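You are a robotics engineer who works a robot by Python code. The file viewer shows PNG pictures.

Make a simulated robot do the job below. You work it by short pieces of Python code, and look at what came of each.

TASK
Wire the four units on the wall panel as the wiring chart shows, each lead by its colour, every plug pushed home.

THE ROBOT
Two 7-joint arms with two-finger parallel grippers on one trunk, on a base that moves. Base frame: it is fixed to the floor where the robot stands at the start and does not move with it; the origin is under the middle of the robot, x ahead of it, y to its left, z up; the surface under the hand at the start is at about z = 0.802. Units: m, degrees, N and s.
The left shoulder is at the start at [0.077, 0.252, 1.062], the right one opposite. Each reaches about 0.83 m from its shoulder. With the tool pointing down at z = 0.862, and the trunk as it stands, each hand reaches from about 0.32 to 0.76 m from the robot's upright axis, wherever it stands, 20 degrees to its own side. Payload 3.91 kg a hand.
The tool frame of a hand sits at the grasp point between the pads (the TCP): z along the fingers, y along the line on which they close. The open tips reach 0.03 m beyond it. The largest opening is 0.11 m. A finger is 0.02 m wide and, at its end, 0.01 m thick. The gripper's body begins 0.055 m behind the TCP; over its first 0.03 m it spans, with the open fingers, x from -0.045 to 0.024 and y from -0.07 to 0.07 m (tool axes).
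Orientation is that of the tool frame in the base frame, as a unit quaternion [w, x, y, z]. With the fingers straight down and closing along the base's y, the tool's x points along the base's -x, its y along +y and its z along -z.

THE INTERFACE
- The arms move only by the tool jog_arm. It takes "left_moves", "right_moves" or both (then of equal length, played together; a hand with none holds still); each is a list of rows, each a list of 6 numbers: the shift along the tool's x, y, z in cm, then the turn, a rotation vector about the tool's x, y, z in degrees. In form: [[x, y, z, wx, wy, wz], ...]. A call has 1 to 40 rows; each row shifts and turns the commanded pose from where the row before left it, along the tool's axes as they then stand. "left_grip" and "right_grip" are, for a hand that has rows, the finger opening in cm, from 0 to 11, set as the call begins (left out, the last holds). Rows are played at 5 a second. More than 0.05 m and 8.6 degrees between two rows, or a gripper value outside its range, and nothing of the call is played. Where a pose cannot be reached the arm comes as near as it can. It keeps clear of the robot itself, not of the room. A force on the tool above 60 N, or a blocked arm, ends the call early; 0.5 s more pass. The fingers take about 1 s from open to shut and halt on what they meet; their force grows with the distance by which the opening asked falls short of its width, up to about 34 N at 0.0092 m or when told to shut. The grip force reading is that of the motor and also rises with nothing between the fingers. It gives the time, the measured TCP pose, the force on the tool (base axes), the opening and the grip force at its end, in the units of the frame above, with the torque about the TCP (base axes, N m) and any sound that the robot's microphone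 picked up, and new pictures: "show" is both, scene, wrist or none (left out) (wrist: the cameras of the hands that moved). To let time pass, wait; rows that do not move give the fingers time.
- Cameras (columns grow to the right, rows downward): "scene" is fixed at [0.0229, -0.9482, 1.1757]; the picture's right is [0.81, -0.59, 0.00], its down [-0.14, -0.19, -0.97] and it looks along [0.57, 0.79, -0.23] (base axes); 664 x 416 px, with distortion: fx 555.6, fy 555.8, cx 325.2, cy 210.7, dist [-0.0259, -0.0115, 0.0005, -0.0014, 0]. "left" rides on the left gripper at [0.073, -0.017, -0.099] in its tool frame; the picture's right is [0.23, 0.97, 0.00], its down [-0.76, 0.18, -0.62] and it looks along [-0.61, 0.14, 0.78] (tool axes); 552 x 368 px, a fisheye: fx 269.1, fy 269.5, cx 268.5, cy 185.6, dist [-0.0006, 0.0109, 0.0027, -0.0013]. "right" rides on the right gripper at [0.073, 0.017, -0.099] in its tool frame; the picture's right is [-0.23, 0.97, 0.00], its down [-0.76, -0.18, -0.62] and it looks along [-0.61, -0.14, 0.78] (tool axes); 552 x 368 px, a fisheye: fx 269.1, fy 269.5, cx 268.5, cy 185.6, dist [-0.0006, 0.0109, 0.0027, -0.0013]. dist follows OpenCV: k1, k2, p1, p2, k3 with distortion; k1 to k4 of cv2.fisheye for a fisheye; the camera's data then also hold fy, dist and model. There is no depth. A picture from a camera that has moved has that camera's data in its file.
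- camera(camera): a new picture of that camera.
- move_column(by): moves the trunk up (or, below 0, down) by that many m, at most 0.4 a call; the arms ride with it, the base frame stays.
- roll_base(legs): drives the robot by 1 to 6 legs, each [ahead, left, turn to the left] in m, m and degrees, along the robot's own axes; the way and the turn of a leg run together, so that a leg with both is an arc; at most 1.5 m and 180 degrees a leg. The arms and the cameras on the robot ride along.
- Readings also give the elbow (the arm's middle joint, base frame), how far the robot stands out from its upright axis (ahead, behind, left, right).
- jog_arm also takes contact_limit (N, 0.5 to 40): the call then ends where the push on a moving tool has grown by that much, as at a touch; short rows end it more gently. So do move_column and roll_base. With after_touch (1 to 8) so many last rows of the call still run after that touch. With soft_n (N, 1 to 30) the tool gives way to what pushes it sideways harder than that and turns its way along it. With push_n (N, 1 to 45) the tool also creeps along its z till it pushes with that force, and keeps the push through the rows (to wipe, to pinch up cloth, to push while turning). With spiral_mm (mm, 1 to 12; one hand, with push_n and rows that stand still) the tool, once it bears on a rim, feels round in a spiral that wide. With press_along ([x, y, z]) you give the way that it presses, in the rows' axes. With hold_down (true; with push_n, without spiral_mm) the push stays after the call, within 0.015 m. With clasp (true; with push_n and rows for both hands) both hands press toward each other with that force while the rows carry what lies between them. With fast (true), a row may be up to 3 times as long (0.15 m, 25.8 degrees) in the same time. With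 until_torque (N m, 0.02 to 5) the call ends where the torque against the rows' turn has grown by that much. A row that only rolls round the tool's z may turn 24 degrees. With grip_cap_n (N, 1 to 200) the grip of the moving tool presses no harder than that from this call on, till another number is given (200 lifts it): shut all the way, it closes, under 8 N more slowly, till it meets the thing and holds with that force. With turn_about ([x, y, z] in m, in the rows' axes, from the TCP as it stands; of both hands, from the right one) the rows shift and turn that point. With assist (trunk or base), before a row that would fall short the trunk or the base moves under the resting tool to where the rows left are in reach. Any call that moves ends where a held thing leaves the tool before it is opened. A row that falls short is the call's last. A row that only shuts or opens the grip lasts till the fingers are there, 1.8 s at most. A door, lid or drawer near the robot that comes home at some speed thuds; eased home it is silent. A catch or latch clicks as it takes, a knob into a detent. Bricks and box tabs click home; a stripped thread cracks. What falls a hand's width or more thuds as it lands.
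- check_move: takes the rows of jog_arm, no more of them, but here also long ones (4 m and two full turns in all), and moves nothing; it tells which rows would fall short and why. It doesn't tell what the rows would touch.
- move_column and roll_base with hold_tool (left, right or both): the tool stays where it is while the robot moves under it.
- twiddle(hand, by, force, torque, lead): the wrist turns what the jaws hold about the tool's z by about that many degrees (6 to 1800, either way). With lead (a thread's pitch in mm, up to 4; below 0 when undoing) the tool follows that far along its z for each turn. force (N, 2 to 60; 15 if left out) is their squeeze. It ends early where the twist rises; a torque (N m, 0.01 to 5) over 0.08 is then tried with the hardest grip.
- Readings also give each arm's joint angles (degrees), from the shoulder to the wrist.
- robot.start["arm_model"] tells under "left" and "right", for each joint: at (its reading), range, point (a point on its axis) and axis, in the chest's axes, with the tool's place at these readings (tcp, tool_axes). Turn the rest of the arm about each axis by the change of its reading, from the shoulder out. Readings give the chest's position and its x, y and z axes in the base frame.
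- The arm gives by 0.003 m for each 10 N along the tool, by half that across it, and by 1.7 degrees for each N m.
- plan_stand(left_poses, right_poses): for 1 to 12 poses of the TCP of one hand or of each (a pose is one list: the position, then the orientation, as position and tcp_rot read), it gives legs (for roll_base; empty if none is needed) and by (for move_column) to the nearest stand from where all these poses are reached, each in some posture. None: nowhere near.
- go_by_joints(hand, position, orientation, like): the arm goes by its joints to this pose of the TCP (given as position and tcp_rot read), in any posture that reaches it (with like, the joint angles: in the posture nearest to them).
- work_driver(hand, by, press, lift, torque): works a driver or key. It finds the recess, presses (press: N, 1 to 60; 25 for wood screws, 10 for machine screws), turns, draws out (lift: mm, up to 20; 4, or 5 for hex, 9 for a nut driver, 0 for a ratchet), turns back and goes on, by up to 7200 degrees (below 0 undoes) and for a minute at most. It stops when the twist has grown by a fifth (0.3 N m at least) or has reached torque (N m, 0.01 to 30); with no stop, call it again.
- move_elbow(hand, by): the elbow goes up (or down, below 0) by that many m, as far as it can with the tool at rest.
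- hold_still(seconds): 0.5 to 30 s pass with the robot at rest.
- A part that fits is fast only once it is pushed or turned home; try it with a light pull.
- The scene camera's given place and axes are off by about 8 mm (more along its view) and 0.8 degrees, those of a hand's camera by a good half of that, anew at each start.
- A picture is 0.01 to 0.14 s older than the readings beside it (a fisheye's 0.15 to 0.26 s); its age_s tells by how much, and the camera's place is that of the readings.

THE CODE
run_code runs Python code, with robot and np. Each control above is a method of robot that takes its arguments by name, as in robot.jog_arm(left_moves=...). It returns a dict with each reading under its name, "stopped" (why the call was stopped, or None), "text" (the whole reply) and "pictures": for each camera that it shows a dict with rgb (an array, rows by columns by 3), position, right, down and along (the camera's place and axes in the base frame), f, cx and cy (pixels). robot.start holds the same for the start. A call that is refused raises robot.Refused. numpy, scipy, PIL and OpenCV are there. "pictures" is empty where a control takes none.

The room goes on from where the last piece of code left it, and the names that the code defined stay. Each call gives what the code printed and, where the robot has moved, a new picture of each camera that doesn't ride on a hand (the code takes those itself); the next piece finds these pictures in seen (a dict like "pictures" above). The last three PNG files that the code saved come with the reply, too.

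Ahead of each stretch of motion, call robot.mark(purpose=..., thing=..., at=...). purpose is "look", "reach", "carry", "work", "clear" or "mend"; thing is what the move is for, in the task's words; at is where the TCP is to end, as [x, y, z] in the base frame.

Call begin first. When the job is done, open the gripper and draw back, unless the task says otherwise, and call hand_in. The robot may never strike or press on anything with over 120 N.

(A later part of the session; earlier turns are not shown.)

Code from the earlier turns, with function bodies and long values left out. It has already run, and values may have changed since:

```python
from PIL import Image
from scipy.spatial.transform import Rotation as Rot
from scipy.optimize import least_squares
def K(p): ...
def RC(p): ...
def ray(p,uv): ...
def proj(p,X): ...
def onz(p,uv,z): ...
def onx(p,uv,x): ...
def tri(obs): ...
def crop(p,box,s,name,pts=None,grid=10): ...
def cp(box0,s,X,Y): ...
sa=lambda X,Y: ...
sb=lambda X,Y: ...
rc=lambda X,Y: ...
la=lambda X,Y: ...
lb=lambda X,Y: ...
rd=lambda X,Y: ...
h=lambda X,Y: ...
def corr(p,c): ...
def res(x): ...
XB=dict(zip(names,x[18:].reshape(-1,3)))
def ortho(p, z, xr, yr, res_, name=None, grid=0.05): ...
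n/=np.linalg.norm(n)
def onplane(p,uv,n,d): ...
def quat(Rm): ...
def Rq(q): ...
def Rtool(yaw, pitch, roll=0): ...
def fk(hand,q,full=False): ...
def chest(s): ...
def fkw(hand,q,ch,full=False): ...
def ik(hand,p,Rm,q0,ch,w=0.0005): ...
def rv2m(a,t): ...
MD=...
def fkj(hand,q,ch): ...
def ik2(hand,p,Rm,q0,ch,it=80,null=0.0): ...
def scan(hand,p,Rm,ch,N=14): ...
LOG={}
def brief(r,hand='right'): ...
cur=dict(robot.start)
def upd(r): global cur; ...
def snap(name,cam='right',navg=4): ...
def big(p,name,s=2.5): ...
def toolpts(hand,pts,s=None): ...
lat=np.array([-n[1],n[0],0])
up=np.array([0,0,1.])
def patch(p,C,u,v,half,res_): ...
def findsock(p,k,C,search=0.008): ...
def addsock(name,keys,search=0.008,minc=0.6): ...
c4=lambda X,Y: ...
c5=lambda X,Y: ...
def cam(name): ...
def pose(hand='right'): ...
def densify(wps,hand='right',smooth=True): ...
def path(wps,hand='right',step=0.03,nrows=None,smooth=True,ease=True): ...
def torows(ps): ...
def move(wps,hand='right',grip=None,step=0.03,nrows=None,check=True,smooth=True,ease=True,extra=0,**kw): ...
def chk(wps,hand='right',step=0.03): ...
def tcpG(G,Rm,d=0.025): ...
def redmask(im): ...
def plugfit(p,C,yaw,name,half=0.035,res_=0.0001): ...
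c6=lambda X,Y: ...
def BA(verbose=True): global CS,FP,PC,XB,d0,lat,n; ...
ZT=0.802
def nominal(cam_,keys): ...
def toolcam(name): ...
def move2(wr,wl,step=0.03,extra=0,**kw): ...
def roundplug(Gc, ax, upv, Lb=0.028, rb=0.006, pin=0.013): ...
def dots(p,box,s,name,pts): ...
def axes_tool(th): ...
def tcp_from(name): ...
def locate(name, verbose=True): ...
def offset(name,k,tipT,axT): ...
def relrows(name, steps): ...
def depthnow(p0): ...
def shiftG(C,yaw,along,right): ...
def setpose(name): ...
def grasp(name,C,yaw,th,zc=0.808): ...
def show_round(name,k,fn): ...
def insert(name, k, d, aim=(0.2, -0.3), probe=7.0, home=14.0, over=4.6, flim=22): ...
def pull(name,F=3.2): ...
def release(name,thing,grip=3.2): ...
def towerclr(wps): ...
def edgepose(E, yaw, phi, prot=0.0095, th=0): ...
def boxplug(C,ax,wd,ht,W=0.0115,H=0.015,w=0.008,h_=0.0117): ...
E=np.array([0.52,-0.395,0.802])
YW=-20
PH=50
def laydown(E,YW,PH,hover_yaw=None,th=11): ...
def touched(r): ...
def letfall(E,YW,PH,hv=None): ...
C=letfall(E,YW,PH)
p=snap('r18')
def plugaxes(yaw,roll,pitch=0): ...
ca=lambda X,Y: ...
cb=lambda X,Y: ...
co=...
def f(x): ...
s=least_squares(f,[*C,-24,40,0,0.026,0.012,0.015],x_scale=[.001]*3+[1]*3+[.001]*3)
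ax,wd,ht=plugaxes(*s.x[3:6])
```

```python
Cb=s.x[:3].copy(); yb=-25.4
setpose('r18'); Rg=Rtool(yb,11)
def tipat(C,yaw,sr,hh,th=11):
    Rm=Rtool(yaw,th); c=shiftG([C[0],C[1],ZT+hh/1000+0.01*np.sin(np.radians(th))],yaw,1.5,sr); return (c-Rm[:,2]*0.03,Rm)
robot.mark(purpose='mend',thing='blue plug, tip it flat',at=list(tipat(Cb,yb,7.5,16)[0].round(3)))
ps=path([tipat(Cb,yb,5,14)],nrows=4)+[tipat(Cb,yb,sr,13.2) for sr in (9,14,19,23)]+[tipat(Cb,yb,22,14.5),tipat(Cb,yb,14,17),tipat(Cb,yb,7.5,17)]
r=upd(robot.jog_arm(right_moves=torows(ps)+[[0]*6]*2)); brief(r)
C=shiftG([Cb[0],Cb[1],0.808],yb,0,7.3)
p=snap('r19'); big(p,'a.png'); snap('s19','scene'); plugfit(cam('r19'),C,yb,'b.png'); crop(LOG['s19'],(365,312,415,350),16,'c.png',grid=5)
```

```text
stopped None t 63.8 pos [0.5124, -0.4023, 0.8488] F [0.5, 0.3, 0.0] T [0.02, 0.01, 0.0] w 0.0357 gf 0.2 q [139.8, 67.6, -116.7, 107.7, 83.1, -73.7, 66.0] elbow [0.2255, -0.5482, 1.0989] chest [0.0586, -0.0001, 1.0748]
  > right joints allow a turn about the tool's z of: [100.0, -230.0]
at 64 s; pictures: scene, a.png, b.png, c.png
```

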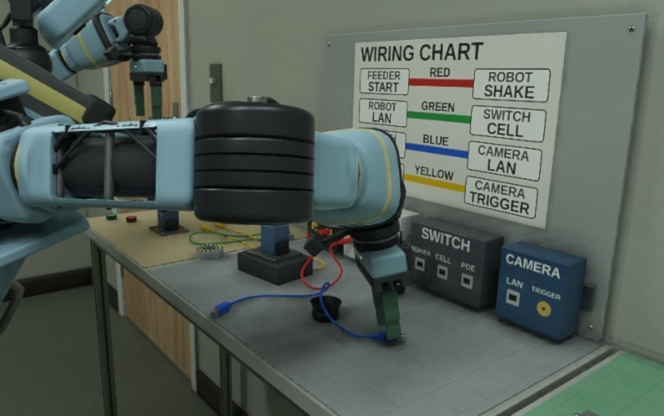

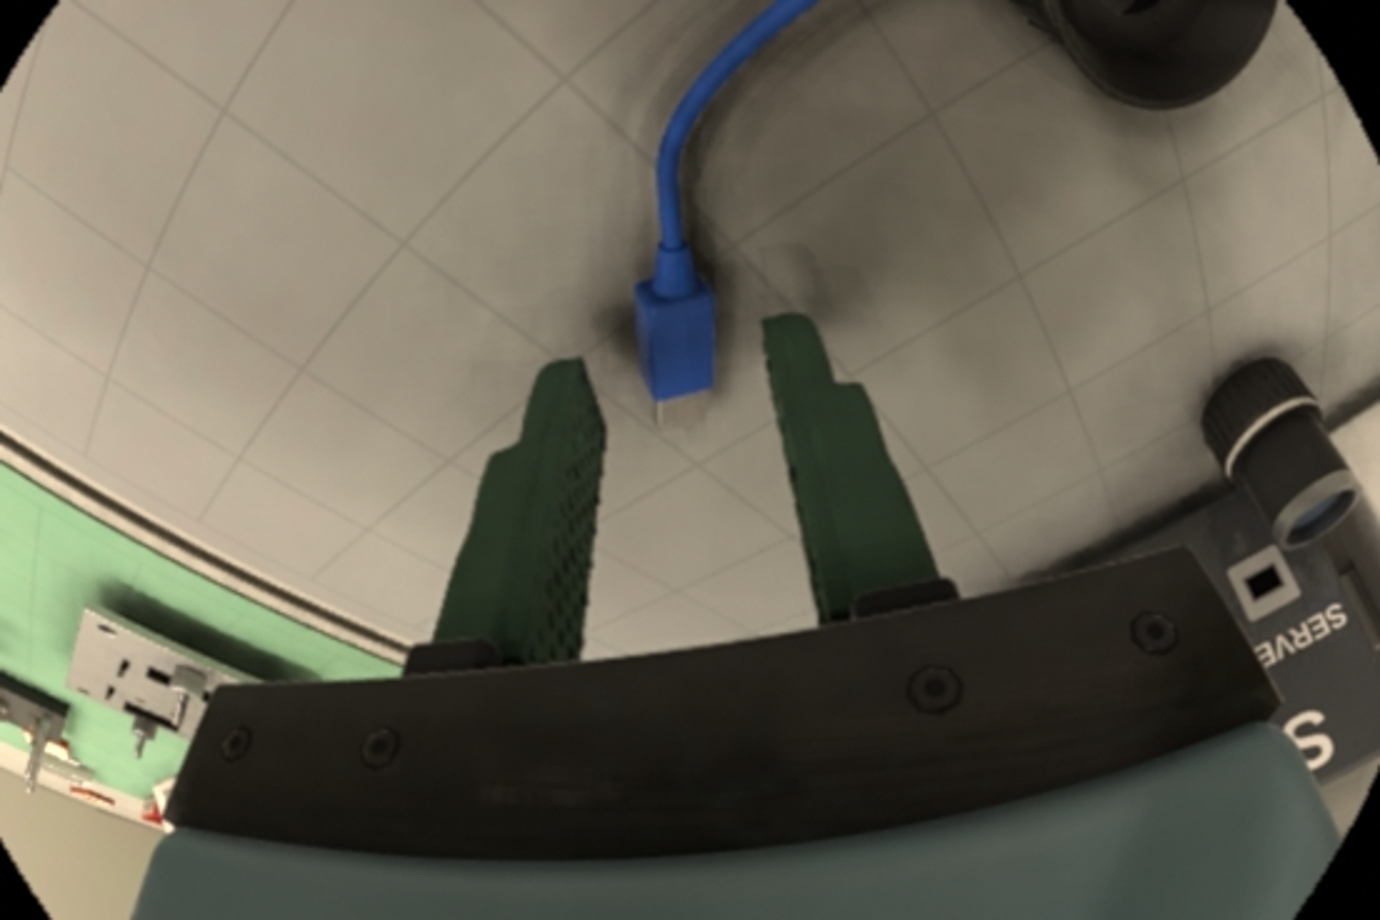

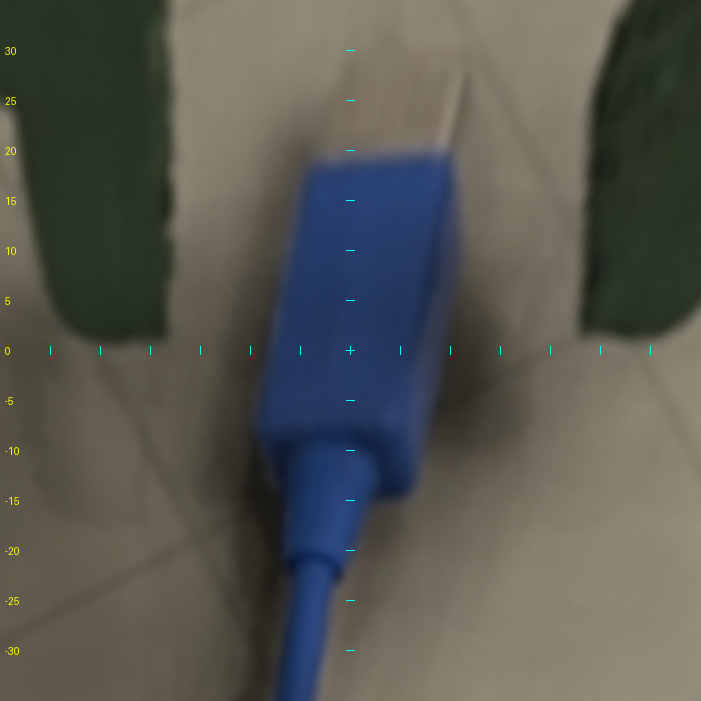

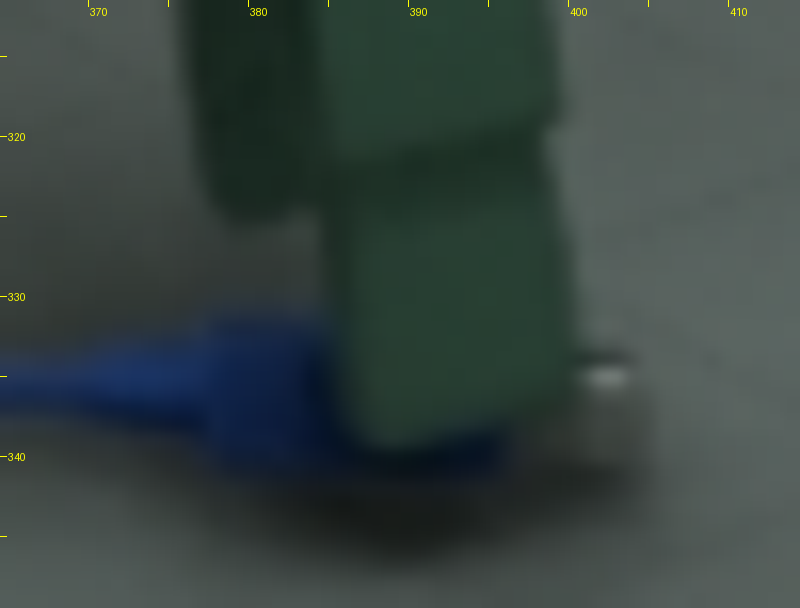

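```python
addsock('r19',['SERVER'],0.008); locate('r19'); print(tcp_from('r19')[0],pose()[0])
q=dict(LOG['r19']); q['rgb']=(255*np.clip(q['rgb']/160.,0,1)**0.8).astype(np.uint8)
crop(q,(240,90,300,180),11,'a.png')
```

```text
r19 SERVER [505.1 232.6] 0.96 [-0.6 -1. ]
r19 shift [-0.3 -0.3  0.5] [ 0.03 -0.06 -0.02] res [[-0.1, -0.1]]
[ 0.5126 -0.4036  0.8488] [ 0.5124 -0.4023  0.8488]
at 64 s; pictures: a.png
```

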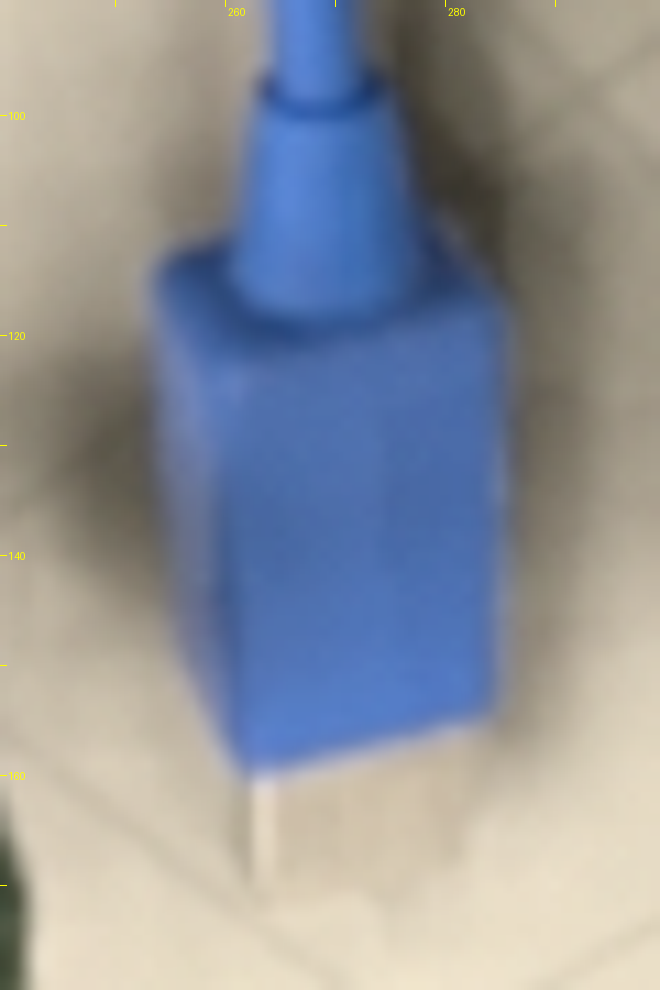

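```python
DIM=np.array([0.0251,0.0112,0.0141])
def fitbox(co,x0,ontable=True,camf=None):
    camf=camf or cam
    def f(x):
        ax,wd,ht=plugaxes(x[3],x[4],x[5]); r=[]
        for nm,s_,uv in co: r+=list((proj(camf(nm),x[:3]+ax*s_[0]*DIM[0]/2+wd*s_[1]*DIM[1]/2+ht*s_[2]*DIM[2]/2)[0]-uv)/0.5)
        if ontable:
            r+=[(x[2]-abs(wd[2])*DIM[1]/2-abs(ht[2])*DIM[2]/2-ZT-0.0005)/0.0005,x[5]/1.0]
        return np.array(r)
    s=least_squares(f,x0,x_scale=[.001]*3+[1]*3); print('fit',s.x,'res',s.fun.round(1),'sd',np.sqrt(np.diag(np.linalg.inv(s.jac.T@s.jac)))); return s.x
ca=lambda X,Y:cp((240,90),11,X,Y)
co=[('r19',(-1,1,1),ca(222,378)),('r19',(1,1,1),ca(240,785)),('r19',(-1,1,-1),ca(512,305)),('r19',(1,1,-1),ca(497,718)),('r19',(-1,-1,1),ca(147,265)),('r19',(1,-1,1),ca(170,640))]
xb=fitbox(co,[*C,-35,68,0])
```

```text
fit [  0.5145  -0.4046   0.8099 -37.1683  71.2985   0.0954] res [ 0.1  0.4  0.3 -0.2 -0.   1.5  0.3 -0.8 -0.6 -2.2 -0.   1.5 -0.3  0.1] sd [0.0003 0.0002 0.0005 0.4763 1.0376 0.6103]
at 64 s; pictures: none, as the robot has not moved
```

```python
def grasp2(name,Cc,yaw,th,roll,opening=2.2,Wp=0.015):
    # grip a plug whose centre is Cc, with the tool rolled about the plug axis; go down to a light touch of the table
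    setpose(name); Rg=Rtool(yaw,th,roll); Cc=np.array(Cc)
    cs=[Rg@np.array([sx*0.01,sy*(opening/200+0.009),0]) for sx in(-1,1) for sy in(-1,1)]
    low=min(c[2] for c in cs)
    dl=(Cc[2]+low-ZT-0.0003)/(-Rg[2,2]); d=0.03-dl
    print('tips pass the plug centre by mm',round(dl*1000,1))
    pre=Cc-Rg[:,2]*(d+0.0035)
    wps=[(Cc-Rg[:,2]*(0.03+0.0095),Rg),(pre,Rg)] if 0.0095>0.0045-dl else [(pre,Rg)]
    r=upd(robot.jog_arm(right_moves=torows(path(wps,step=0.016)),right_grip=opening))
    r=upd(robot.jog_arm(right_moves=[[0,0,0.11,0,0,0]]*7+[[0,0,-0.05,0,0,0]],contact_limit=3,after_touch=1)); brief(r)
    p,Rm=pose(); dd=(Cc-p)@Rm[:,2]; print('plug centre in tool',(Rm.T@(Cc-p)*1000).round(1),'expected d',round(d*1000,1))
    if touched(r) and abs(dd-d)<0.0025:
        r=upd(robot.jog_arm(right_moves=[[0]*6]*3,right_grip=0)); brief(r)
    else: print('NOT CLOSED')
    return d
robot.mark(purpose='reach',thing='blue lead, first plug',at=[0.517,-0.394,0.838])
DG=grasp2('r19',xb[:3],xb[3],9,xb[4]-90)
snap('r20'); axT,upT=axes_tool(9); Gt=np.array([0,0,DG])
def flatplug(Gt,axT,upT,dr=0):
    wd=np.cross(upT,axT); Rr=Rot.from_rotvec(axT*np.radians(dr)).as_matrix()
    return boxplug(Gt,axT,Rr@wd,Rr@upT,W=0.015,H=0.012,w=0.0117,h_=0.008)
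tc=toolcam('r20'); dots(tc,(225,95,325,215),8,'a.png',proj(tc,flatplug(Gt,axT,upT)))
```

```text
tips pass the plug centre by mm -0.3
stopped None t 68.3 pos [0.5172, -0.3933, 0.8377] F [-0.5, -0.5, 0.8] T [-0.01, -0.01, 0.02] w 0.022 gf 0.0 q [137.9, 53.0, -120.3, 99.2, 84.4, -88.0, 80.4] elbow [0.2935, -0.5001, 1.1111] chest [0.06, 0.0003, 1.0761]
  > right joints allow a turn about the tool's z of: [90.0, -250.0]
  > a touch in row 7; it went on from row 8
plug centre in tool [ 0.3 -1.4 30.1] expected d 30.3
stopped None t 69.3 pos [0.5173, -0.3933, 0.8378] F [-0.5, -0.1, 0.3] T [-0.01, -0.01, 0.01] w 0.0138 gf 34.0 q [137.8, 52.9, -120.2, 99.0, 84.5, -88.1, 80.8] elbow [0.2935, -0.5001, 1.1111] chest [0.06, 0.0003, 1.0761]
  > right joints allow a turn about the tool's z of: [90.0, -250.0]
at 69 s; pictures: scene, a.png
```

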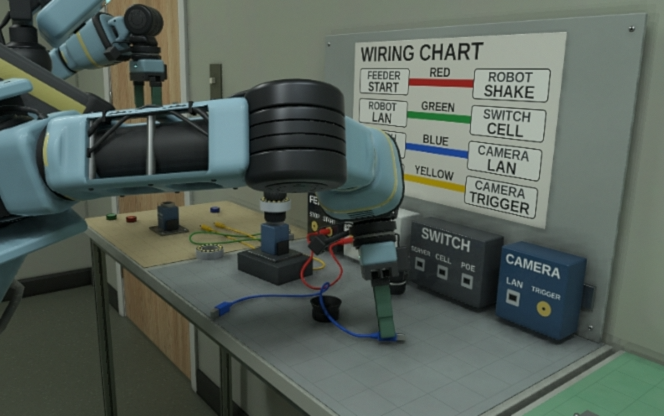

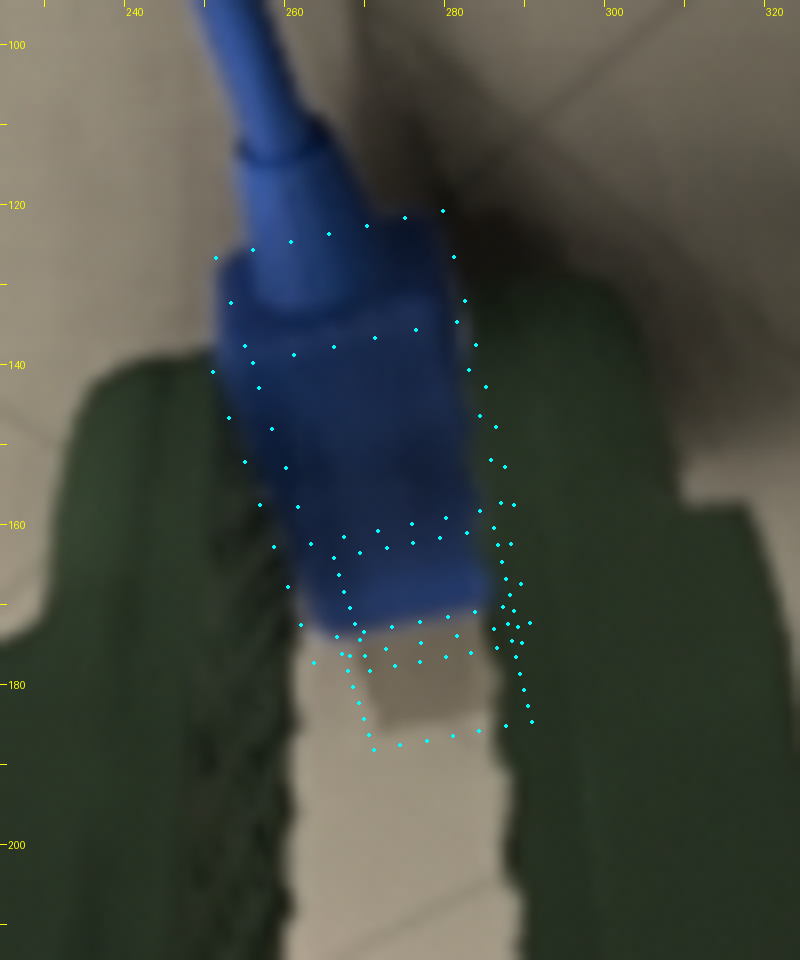

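```python
Gt=np.array([0,0,0.0305])-axT*0.0005; DG=0.0305; tipT=Gt+axT*0.025
PY=np.degrees(np.arctan2(n[1],n[0])); Rs=Rtool(PY,9,0)
pre=XB['POE']-n*0.031
wps=[tcpG([0.53,-0.402,0.85],Rtool(-32,9,-14),DG),tcpG([0.60,-0.395,0.872],Rtool(-10,9,-4),DG),tcpG(pre,Rs,DG)]
chk(wps)
robot.mark(purpose='carry',thing='blue lead, first plug to SWITCH POE',at=list(wps[-1][0].round(3)))
r=move(wps,step=0.022,extra=2)
p=snap('r21'); big(p,'a.png'); snap('s21','scene')
addsock('r21',['SERVER','CELL','CLAN','TRIG'],0.005); locate('r21'); offset('r21','POE',tipT,axT)
def show_flat(name,k,fn,sname=None,dr=0):
    pp,RR=tcp_from(name); c=cam(name)
    W=pp+flatplug(Gt,axT,upT,dr)@RR.T
    sq=[XB[k]+lat*a+up*b for a in np.linspace(-.011,.011,12) for b in(-.011,.011)]+[XB[k]+lat*b+up*a for a in np.linspace(-.011,.011,12) for b in(-.011,.011)]+[XB[k]+lat*a+up*b for a in(-.0067,.0067) for b in (-.0047,.0047)]
    a=dots(c,(225,100,325,225),6,fn,proj(c,np.vstack([W,sq])))
    if sname:
        u,v=proj(cam(sname),pp+RR@(Gt+axT*0.01))[0].astype(int); bx=(u-30,v-25,u+30,v+25)
        b=dots(cam(sname),bx,15,fn,proj(cam(sname),np.vstack([W,sq])))
        Image.fromarray(np.hstack([np.array(a),np.array(b)])).save(fn)
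show_flat('r21','POE','b.png','s21')
```

```text
every row is in reach
stopped None t 72.4 pos [0.6657, -0.3873, 0.8819] F [0.0, 0.1, -0.7] T [-0.02, -0.01, -0.02] w 0.0137 gf 33.6 q [131.7, 42.8, -108.0, 63.0, 99.0, -74.7, 16.0] elbow [0.3394, -0.4597, 1.0996] chest [0.06, 0.0003, 1.076]
  > right joints allow a turn about the tool's z of: [160.0, -180.0]
err mm [-0.7  0.2  1. ] deg [-0.12  0.28  0.29]
r21 SERVER [439.8 158.9] 0.95 [-0.6  0.2]
r21 CELL [366.1 172.6] 0.98 [ 0.2 -0.2]
r21 CLAN [158.4 209.9] 0.99 [ 0.2 -1.2]
r21 TRIG [106.  219.1] 0.98 [-0.6 -1.6]
r21 shift [ 0.5 -0.4  0.7] [ 0.03 -0.09  0.29] res [[-0.3, 0.1], [0.2, -0.0], [0.2, -0.1], [-0.2, -0.0]]
tip rel. socket (depth, left, up) mm [-6.4 -0.2 -0.1] axis (left, up) deg [-0.04 -0.26] roll 0.07
at 72 s; pictures: scene, a.png, b.png
```

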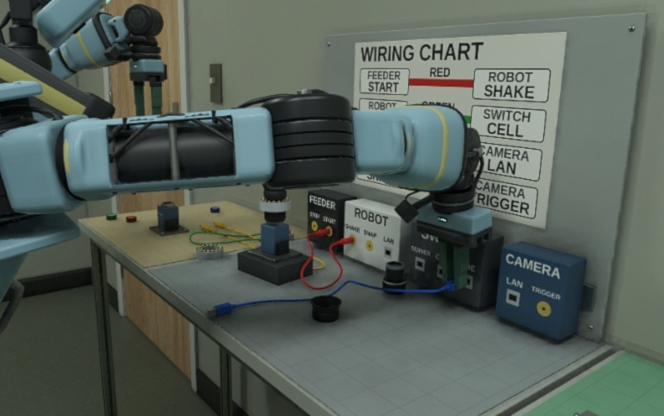

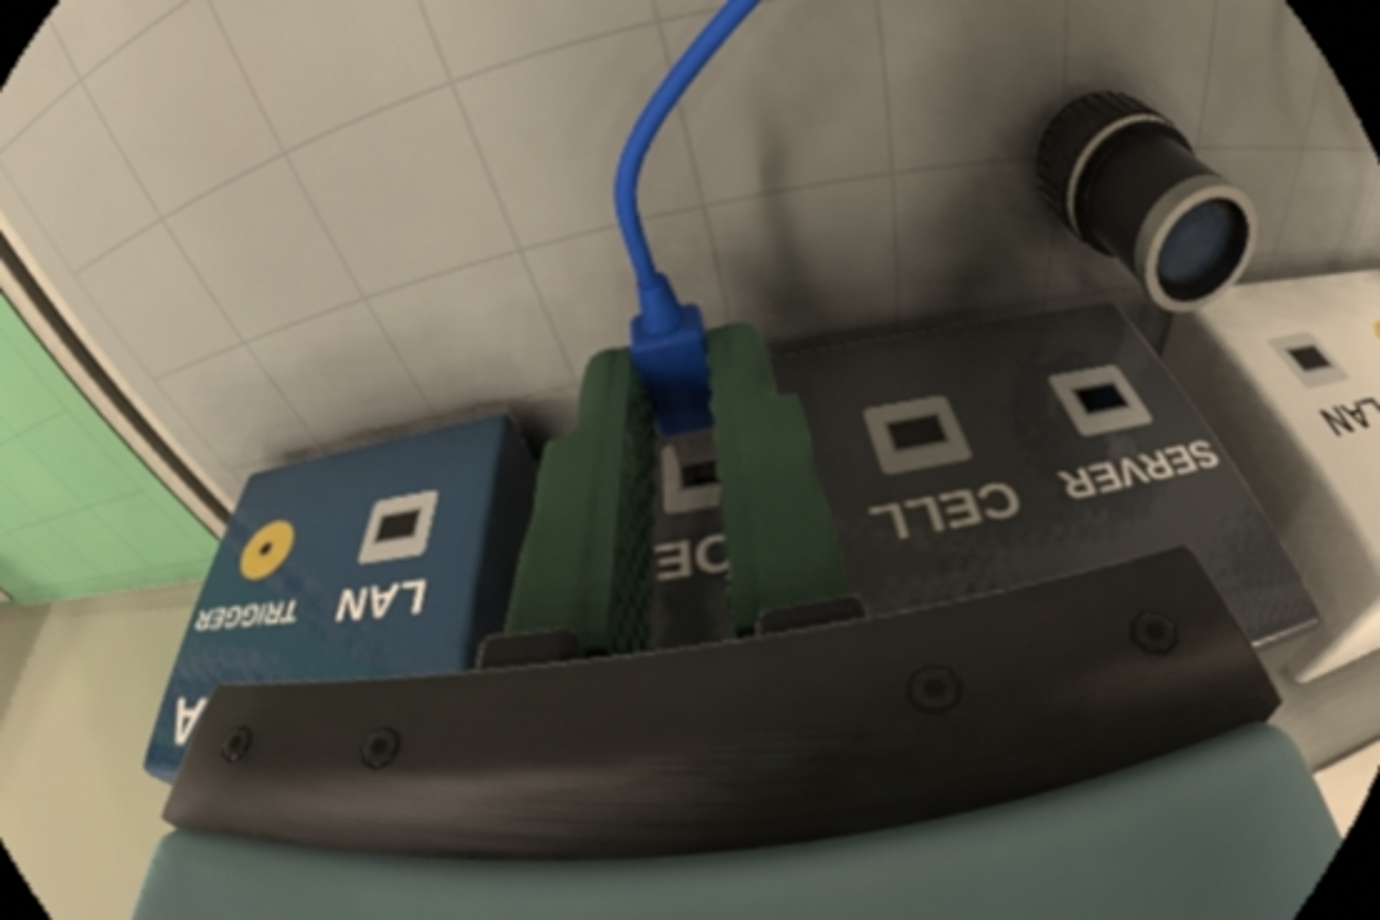

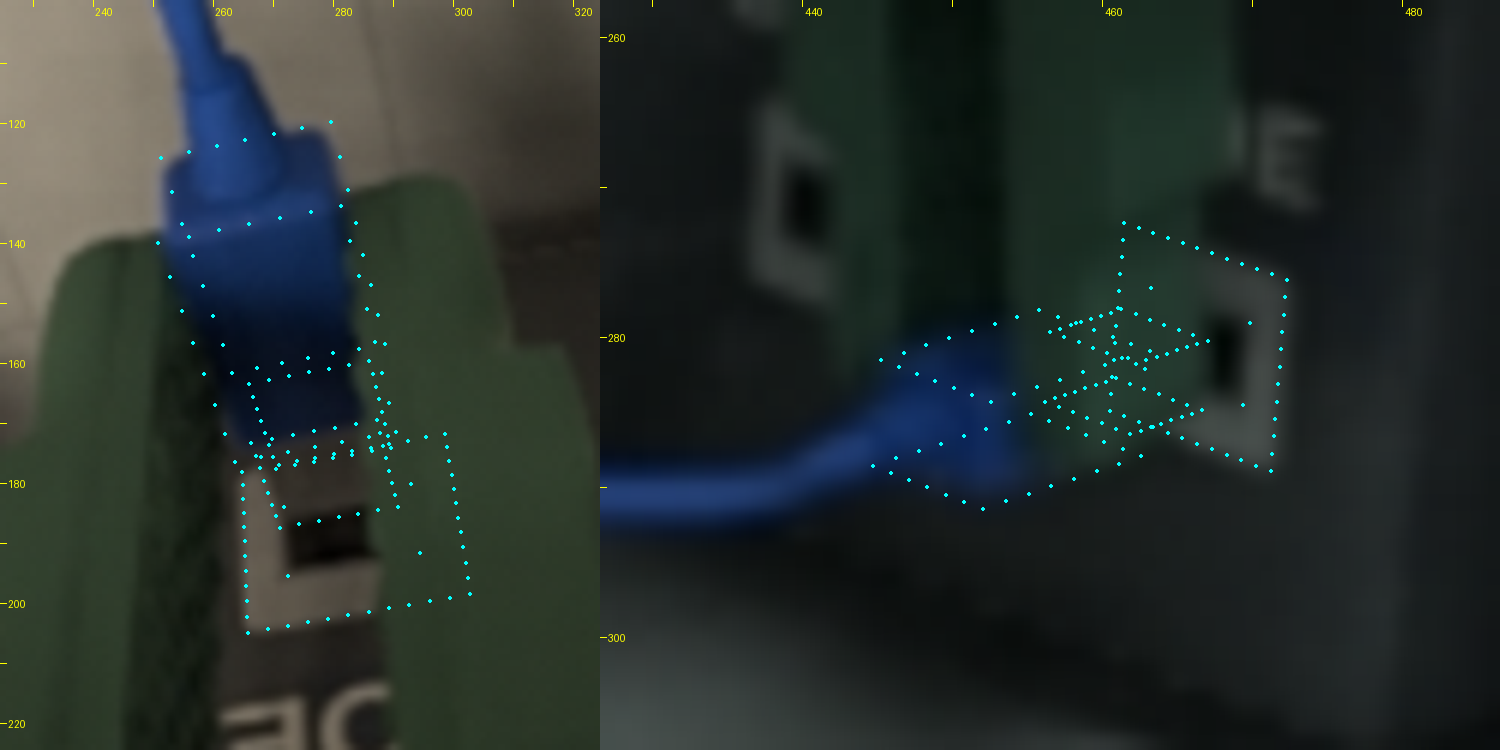

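```python
def pull(name,F=3.0):
    f=-np.array(cur['right_ft_force'])@n; b=f/3.0+F/1.6
    r=upd(robot.jog_arm(right_moves=relrows(name,[(-b*0.55,0,0),(-b*0.3,0,0),(-b*0.15,0,0)])+[[0]*6]*3)); brief(r); return r
d=offset('r21','POE',tipT,axT)
r=insert('r21','POE',d,aim=(0.1,-0.1),probe=5.5,home=12.5)
if r and 'heard' in r['text']: pull('r21')
p=snap('r22'); big(p,'a.png'); snap('s22','scene')
addsock('r22',['SERVER','CELL','CLAN','TRIG'],0.005); locate('r22'); offset('r22','POE',tipT,axT)
show_flat('r22','POE','b.png','s22')
```

```text
tip rel. socket (depth, left, up) mm [-6.4 -0.2 -0.1] axis (left, up) deg [-0.04 -0.26] roll 0.07
stopped None t 73.9 pos [0.6767, -0.3867, 0.8828] F [-3.7, 0.6, 2.5] T [-0.01, 0.05, 0.0] w 0.0137 gf 34.1 q [130.7, 40.4, -107.2, 58.3, 99.7, -75.4, 13.8] elbow [0.3461, -0.4482, 1.098] chest [0.0583, -0.0009, 1.0753]
  > right joints allow a turn about the tool's z of: [160.0, -180.0]
[11.   0.1  0.9] expected 11.889892031670174
stopped None t 76.0 pos [0.6845, -0.3852, 0.8818] F [-12.1, -0.4, 1.7] T [0.02, 0.28, -0.05] w 0.0137 gf 34.3 q [129.8, 37.9, -106.5, 53.4, 100.4, -76.5, 11.5] elbow [0.3555, -0.4341, 1.0917] chest [0.0586, -0.0001, 1.0748]
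  > right joints allow a turn about the tool's z of: [160.0, -180.0]
  > heard: snap
[18.9  1.3 -0.1] expected 18.889892031670172
stopped None t 77.3 pos [0.6835, -0.3868, 0.8806] F [1.9, -1.0, 2.2] T [-0.05, -0.1, -0.02] w 0.0137 gf 33.8 q [130.1, 39.2, -106.6, 56.0, 99.4, -75.3, 13.0] elbow [0.3479, -0.4373, 1.0961] chest [0.0595, 0.0002, 1.0763]
  > right joints allow a turn about the tool's z of: [160.0, -180.0]
r22 SERVER [445.6 137.3] 0.96 [-1.2  0.8]
r22 CELL [366.8 149.9] 0.98 [-0.2  1. ]
r22 CLAN [144.8 192. ] 0.98 [1.4 1. ]
r22 TRIG [ 91.5 203.5] 0.98 [2. 1.]
r22 shift [0.5 0.4 1.2] [-0.04 -0.04 -0.02] res [[-0.3, -0.0], [0.3, 0.1], [-0.0, 0.0], [-0.0, -0.0]]
tip rel. socket (depth, left, up) mm [12.  -0.1  0.3] axis (left, up) deg [0.09 0.01] roll -0.16
at 77 s; pictures: scene, a.png, b.png
```

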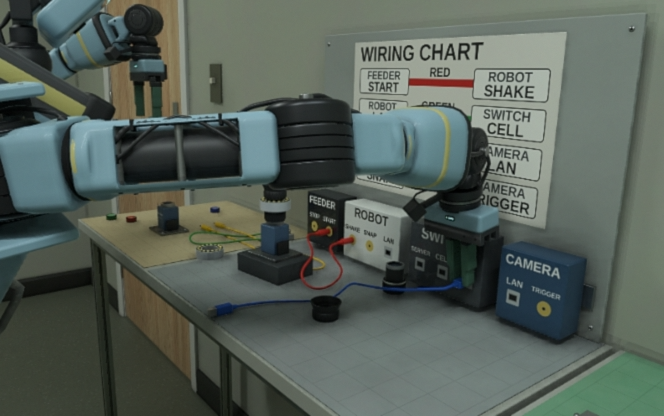

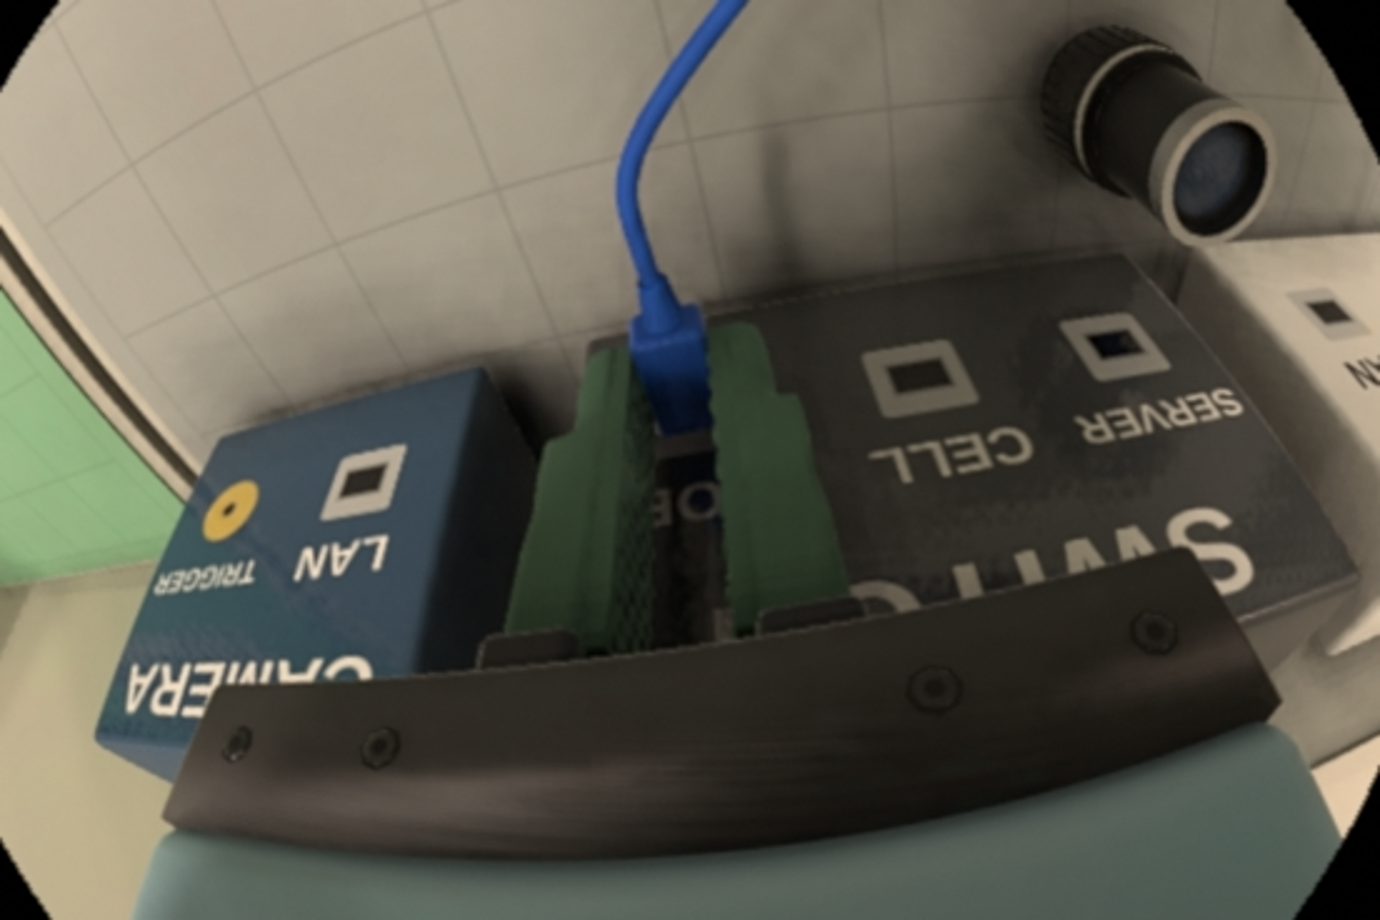

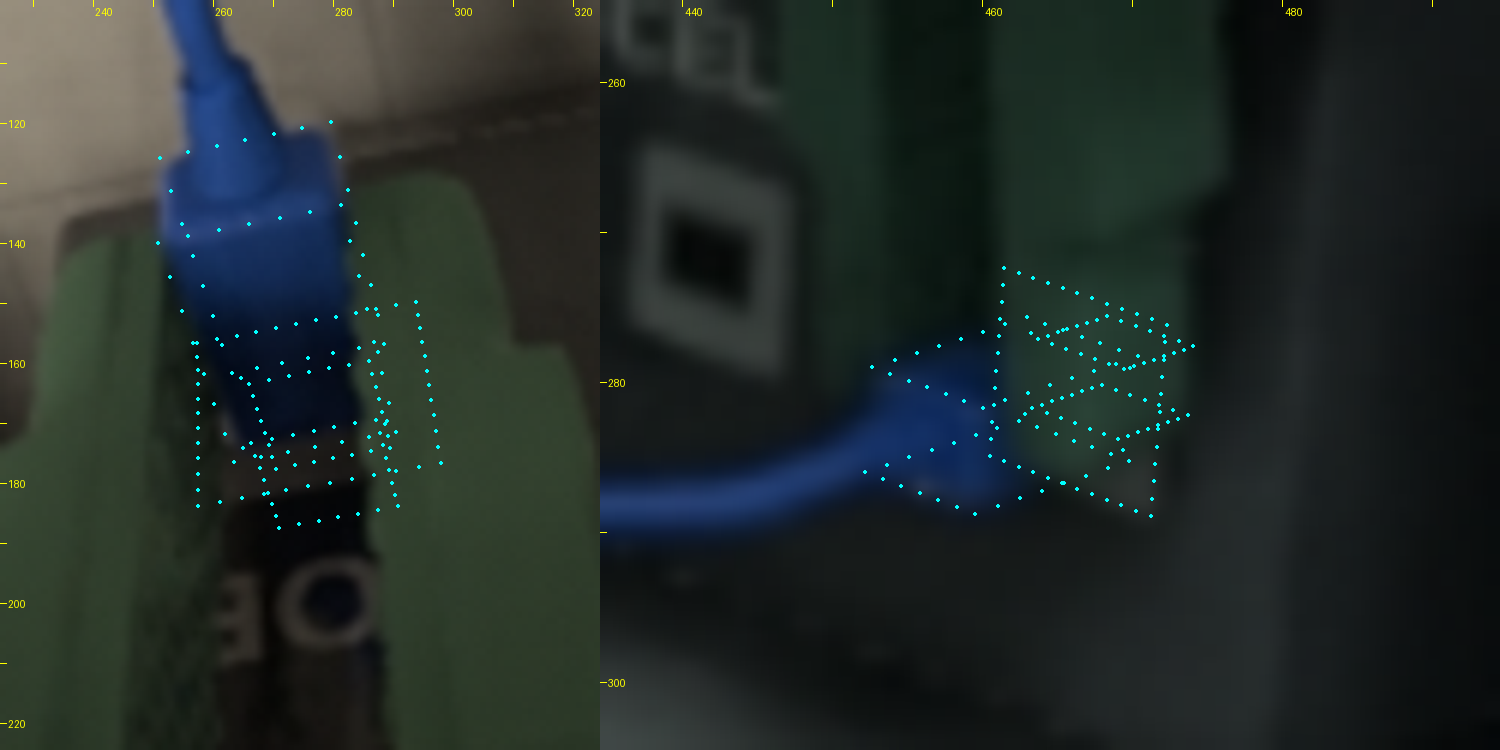

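```python
ortho(cam('s22'),0.8095,(0.30,0.62),(-0.40,-0.08),0.0004,'a.png',grid=0.02)
crop(LOG['s22'],(195,285,265,330),16,'b.png',grid=5)
crop(LOG['s22'],(200,260,480,345),5,'c.png')
```

```text
at 77 s; pictures: a.png, b.png, c.png
```

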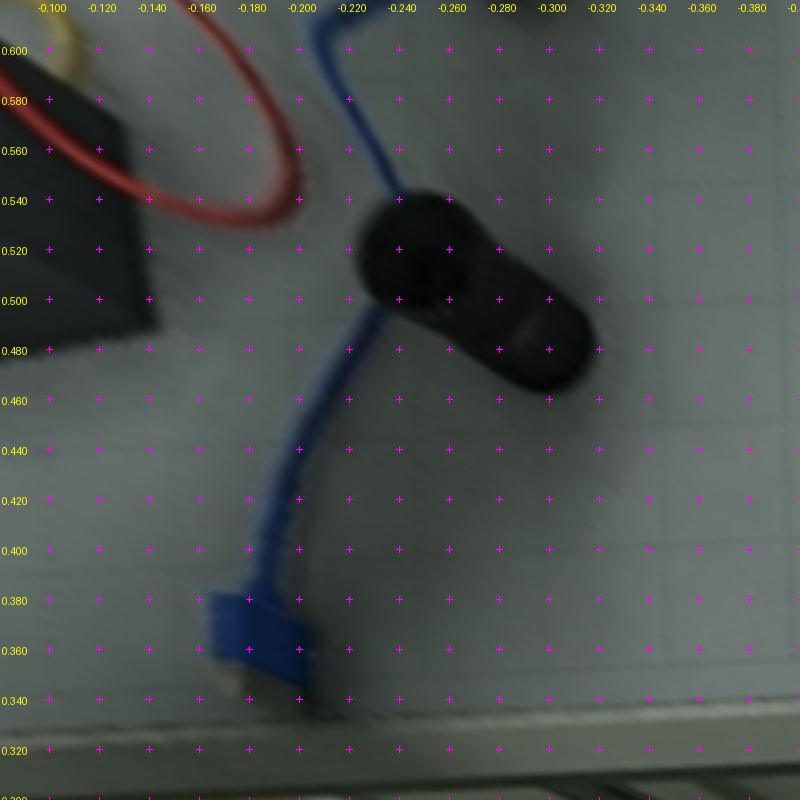

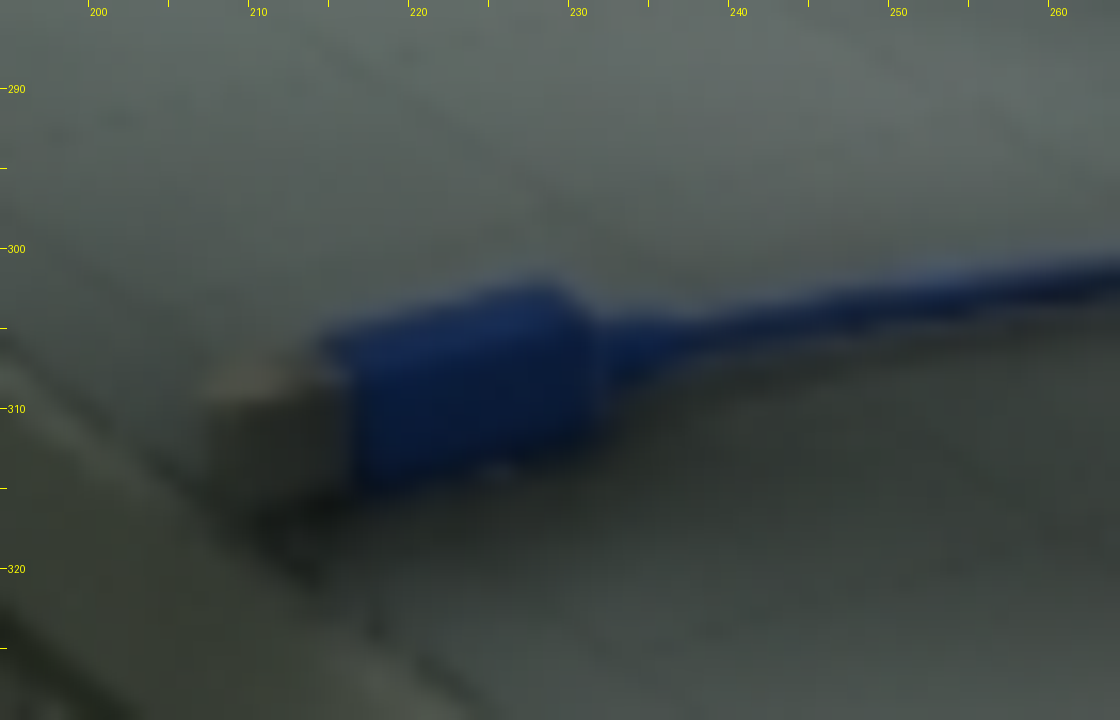

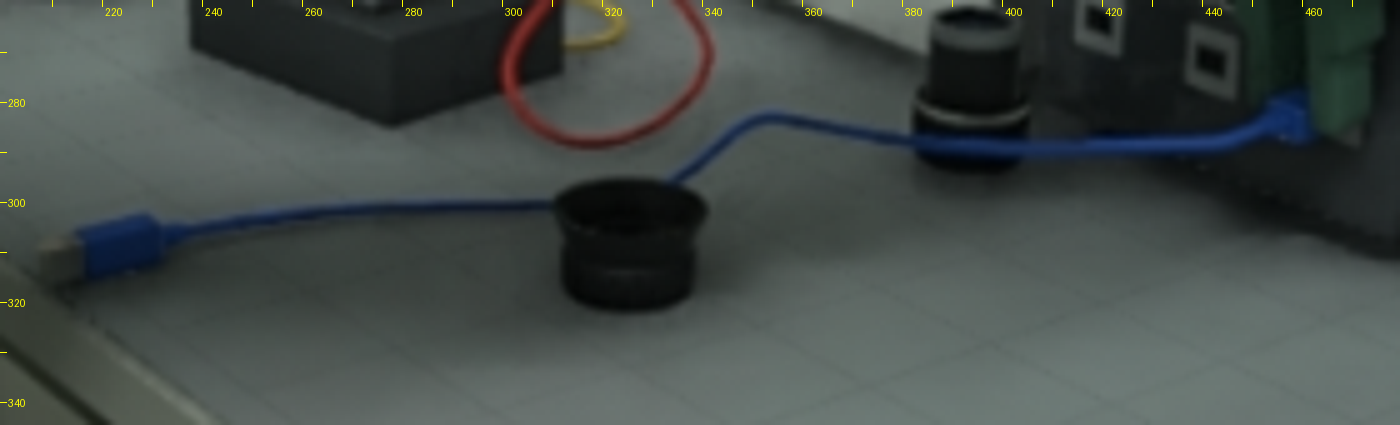

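```python
release('r22','blue plug in SWITCH POE',3.2)
pp,RR=pose(); G0=pp+RR[:,2]*DG
Gp=np.array([0.365,-0.185,0.8095])
wps=[tcpG(G0+[-0.008,0,0.03],Rs,DG),tcpG([0.55,-0.32,0.905],Rtool(2,4),DG),tcpG(Gp+[0.02,-0.012,0.06],Rtool(0,0),DG),tcpG(Gp+[0,0,0.04],Rtool(0,0),DG)]
chk(wps)
robot.mark(purpose='reach',thing='blue lead, second plug',at=[0.365,-0.185,0.8415])
r=move(wps,step=0.032,extra=2)
p=snap('r23'); big(p,'a.png'); snap('s23','scene'); plugfit(cam('r23'),Gp,180,'b.png')
```

```text
stopped None t 77.8 pos [0.6841, -0.3867, 0.8812] F [0.5, 0.8, 1.0] T [0.01, -0.01, 0.03] w 0.0319 gf 0.1 q [129.9, 38.9, -106.4, 55.3, 99.9, -75.6, 12.5] elbow [0.3525, -0.4381, 1.0946] chest [0.0594, 0.0002, 1.0763]
  > right joints allow a turn about the tool's z of: [160.0, -180.0]
every row is in reach
stopped None t 81.3 pos [0.3667, -0.1842, 0.8799] F [-0.6, 0.3, 1.0] T [-0.01, 0.01, 0.02] w 0.0319 gf 0.1 q [142.2, 47.6, -110.5, 135.6, 95.5, -77.0, 84.7] elbow [0.3098, -0.4784, 1.1361] chest [0.0608, -0.0008, 1.0742]
  > right joints allow a turn about the tool's z of: [90.0, -250.0]
err mm [ 1.7  0.8 -0.1] deg [-0.34  0.    0.34]
at 81 s; pictures: scene, a.png, b.png
```

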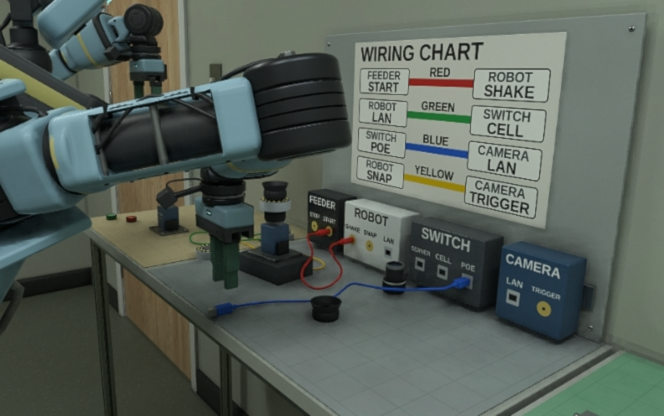

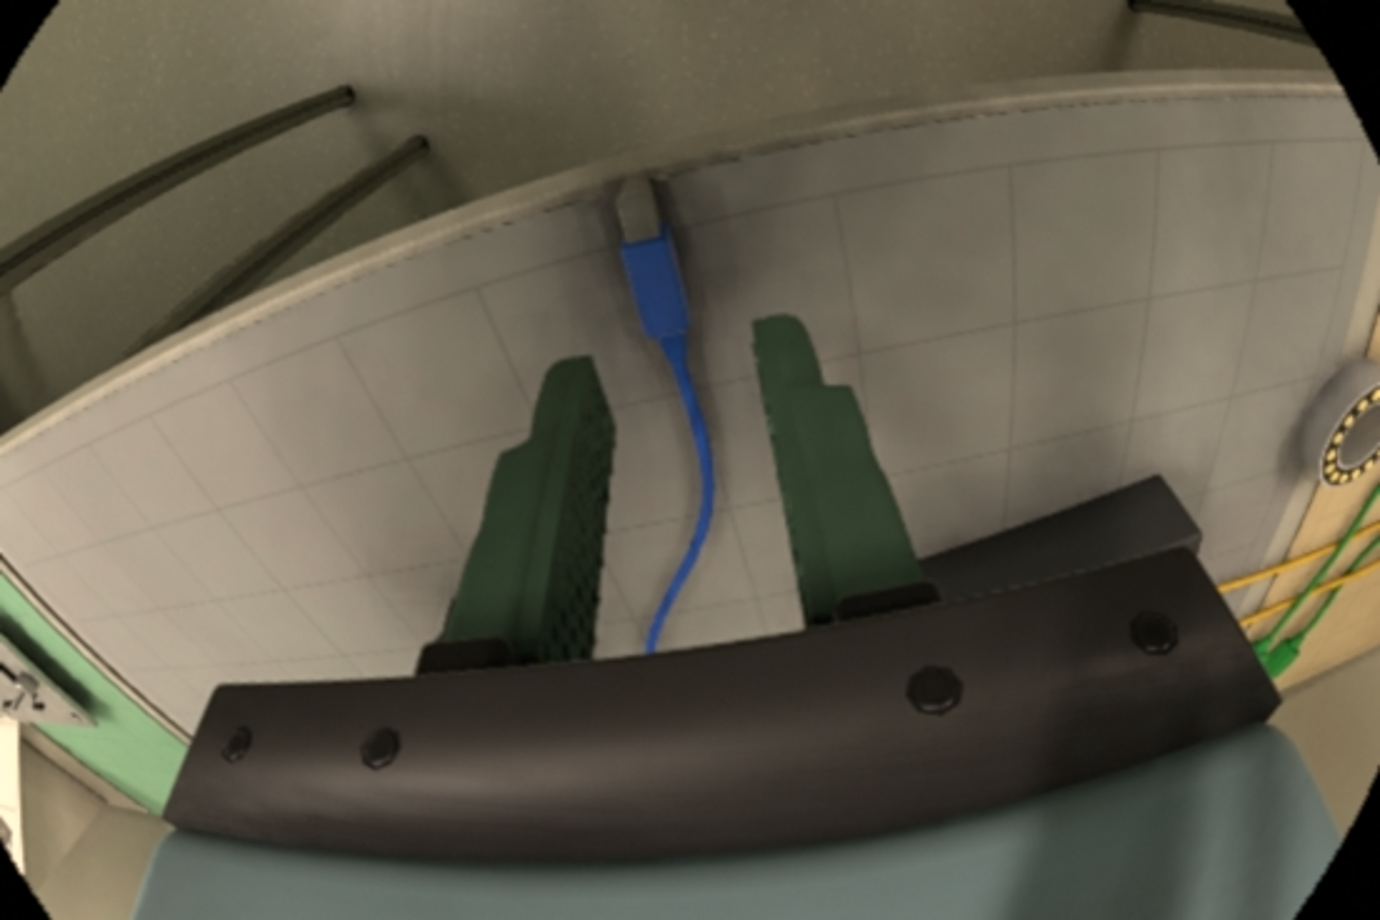

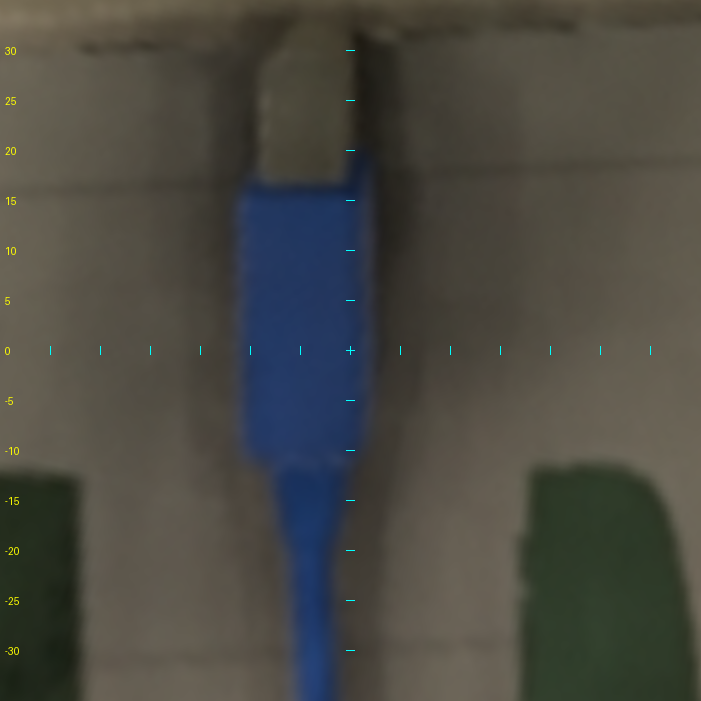

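```python
ch=chest(cur); MD['right']['rng'][6]=[-260,260]
Gp=np.array([0.3596,-0.1889,0.8095])
for E,ph,ro in [([0.53,-0.50],-20,50),([0.53,-0.50],-10,50),([0.50,-0.50],-30,50),([0.50,-0.52],-20,50),([0.56,-0.44],-50,-50),([0.58,-0.43],-40,-50),([0.56,-0.42],-60,-50),([0.58,-0.44],-70,-50)]:
    E=np.array(E+[0.803]); ty=ph+180
    wps=[(np.array([Gp[0],Gp[1],0.8415]),Rtool(0,0)),(np.array([0.385,-0.205,0.92]),Rtool(15,0)),(np.array([0.46,-0.30,0.99]),Rtool(ty*0.45,0,ro*0.15)),edgepose(E+[-0.02,0.03,0.08],ty*0.9,ro*0.75),edgepose(E,ty,ro)]
    q=np.array(cur['right_joint angles'])
    for p_,R_ in path(wps): q,ep,er,pts=ik2('right',p_,R_,q,ch)
    print(E,ph,ro,q.round(0),round(ep),pts[3].round(2),pts[5].round(2)); chk(wps)
MD['right']['rng'][6]=[-172,172]
```

```text
[ 0.53  -0.5    0.803] -20 50 [ 131.   43. -125.   80.   74. -104. -125.] 0 [ 0.34 -0.46  1.09] [ 0.59 -0.34  0.95]
every row is in reach
[ 0.53  -0.5    0.803] -10 50 [ 132.   46. -125.   89.   67. -103. -128.] 0 [ 0.32 -0.48  1.09] [ 0.56 -0.33  0.95]
every row is in reach
[ 0.5   -0.5    0.803] -30 50 [ 132.   44. -127.   80.   80. -107. -117.] 0 [ 0.33 -0.47  1.09] [ 0.59 -0.35  0.95]
every row is in reach
[ 0.5   -0.52   0.803] -20 50 [ 134.   49. -127.   87.   72. -105. -123.] 0 [ 0.31 -0.49  1.09] [ 0.56 -0.36  0.95]
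every row is in reach
[ 0.56  -0.44   0.803] -50 -50 [ 127.   84. -114.   96.  131.  -32. -147.] 0 [ 0.14 -0.58  1.06] [ 0.43 -0.55  0.95]
every row is in reach
[ 0.58  -0.43   0.803] -40 -50 [ 119.   78. -105.   86.  141.  -42. -162.] 0 [ 0.18 -0.57  1.05] [ 0.47 -0.56  0.95]
every row is in reach
[ 0.56  -0.42   0.803] -60 -50 [ 130.   86. -117.  106.  103.  -22. -112.] 0 [ 0.13 -0.58  1.06] [ 0.41 -0.51  0.95]
every row is in reach
[ 0.58  -0.44   0.803] -70 -50 [ 130.   84. -118.  106.   80.  -21.  -84.] 0 [ 0.14 -0.58  1.06] [ 0.42 -0.5   0.95]
every row is in reach
at 81 s; pictures: scene
```

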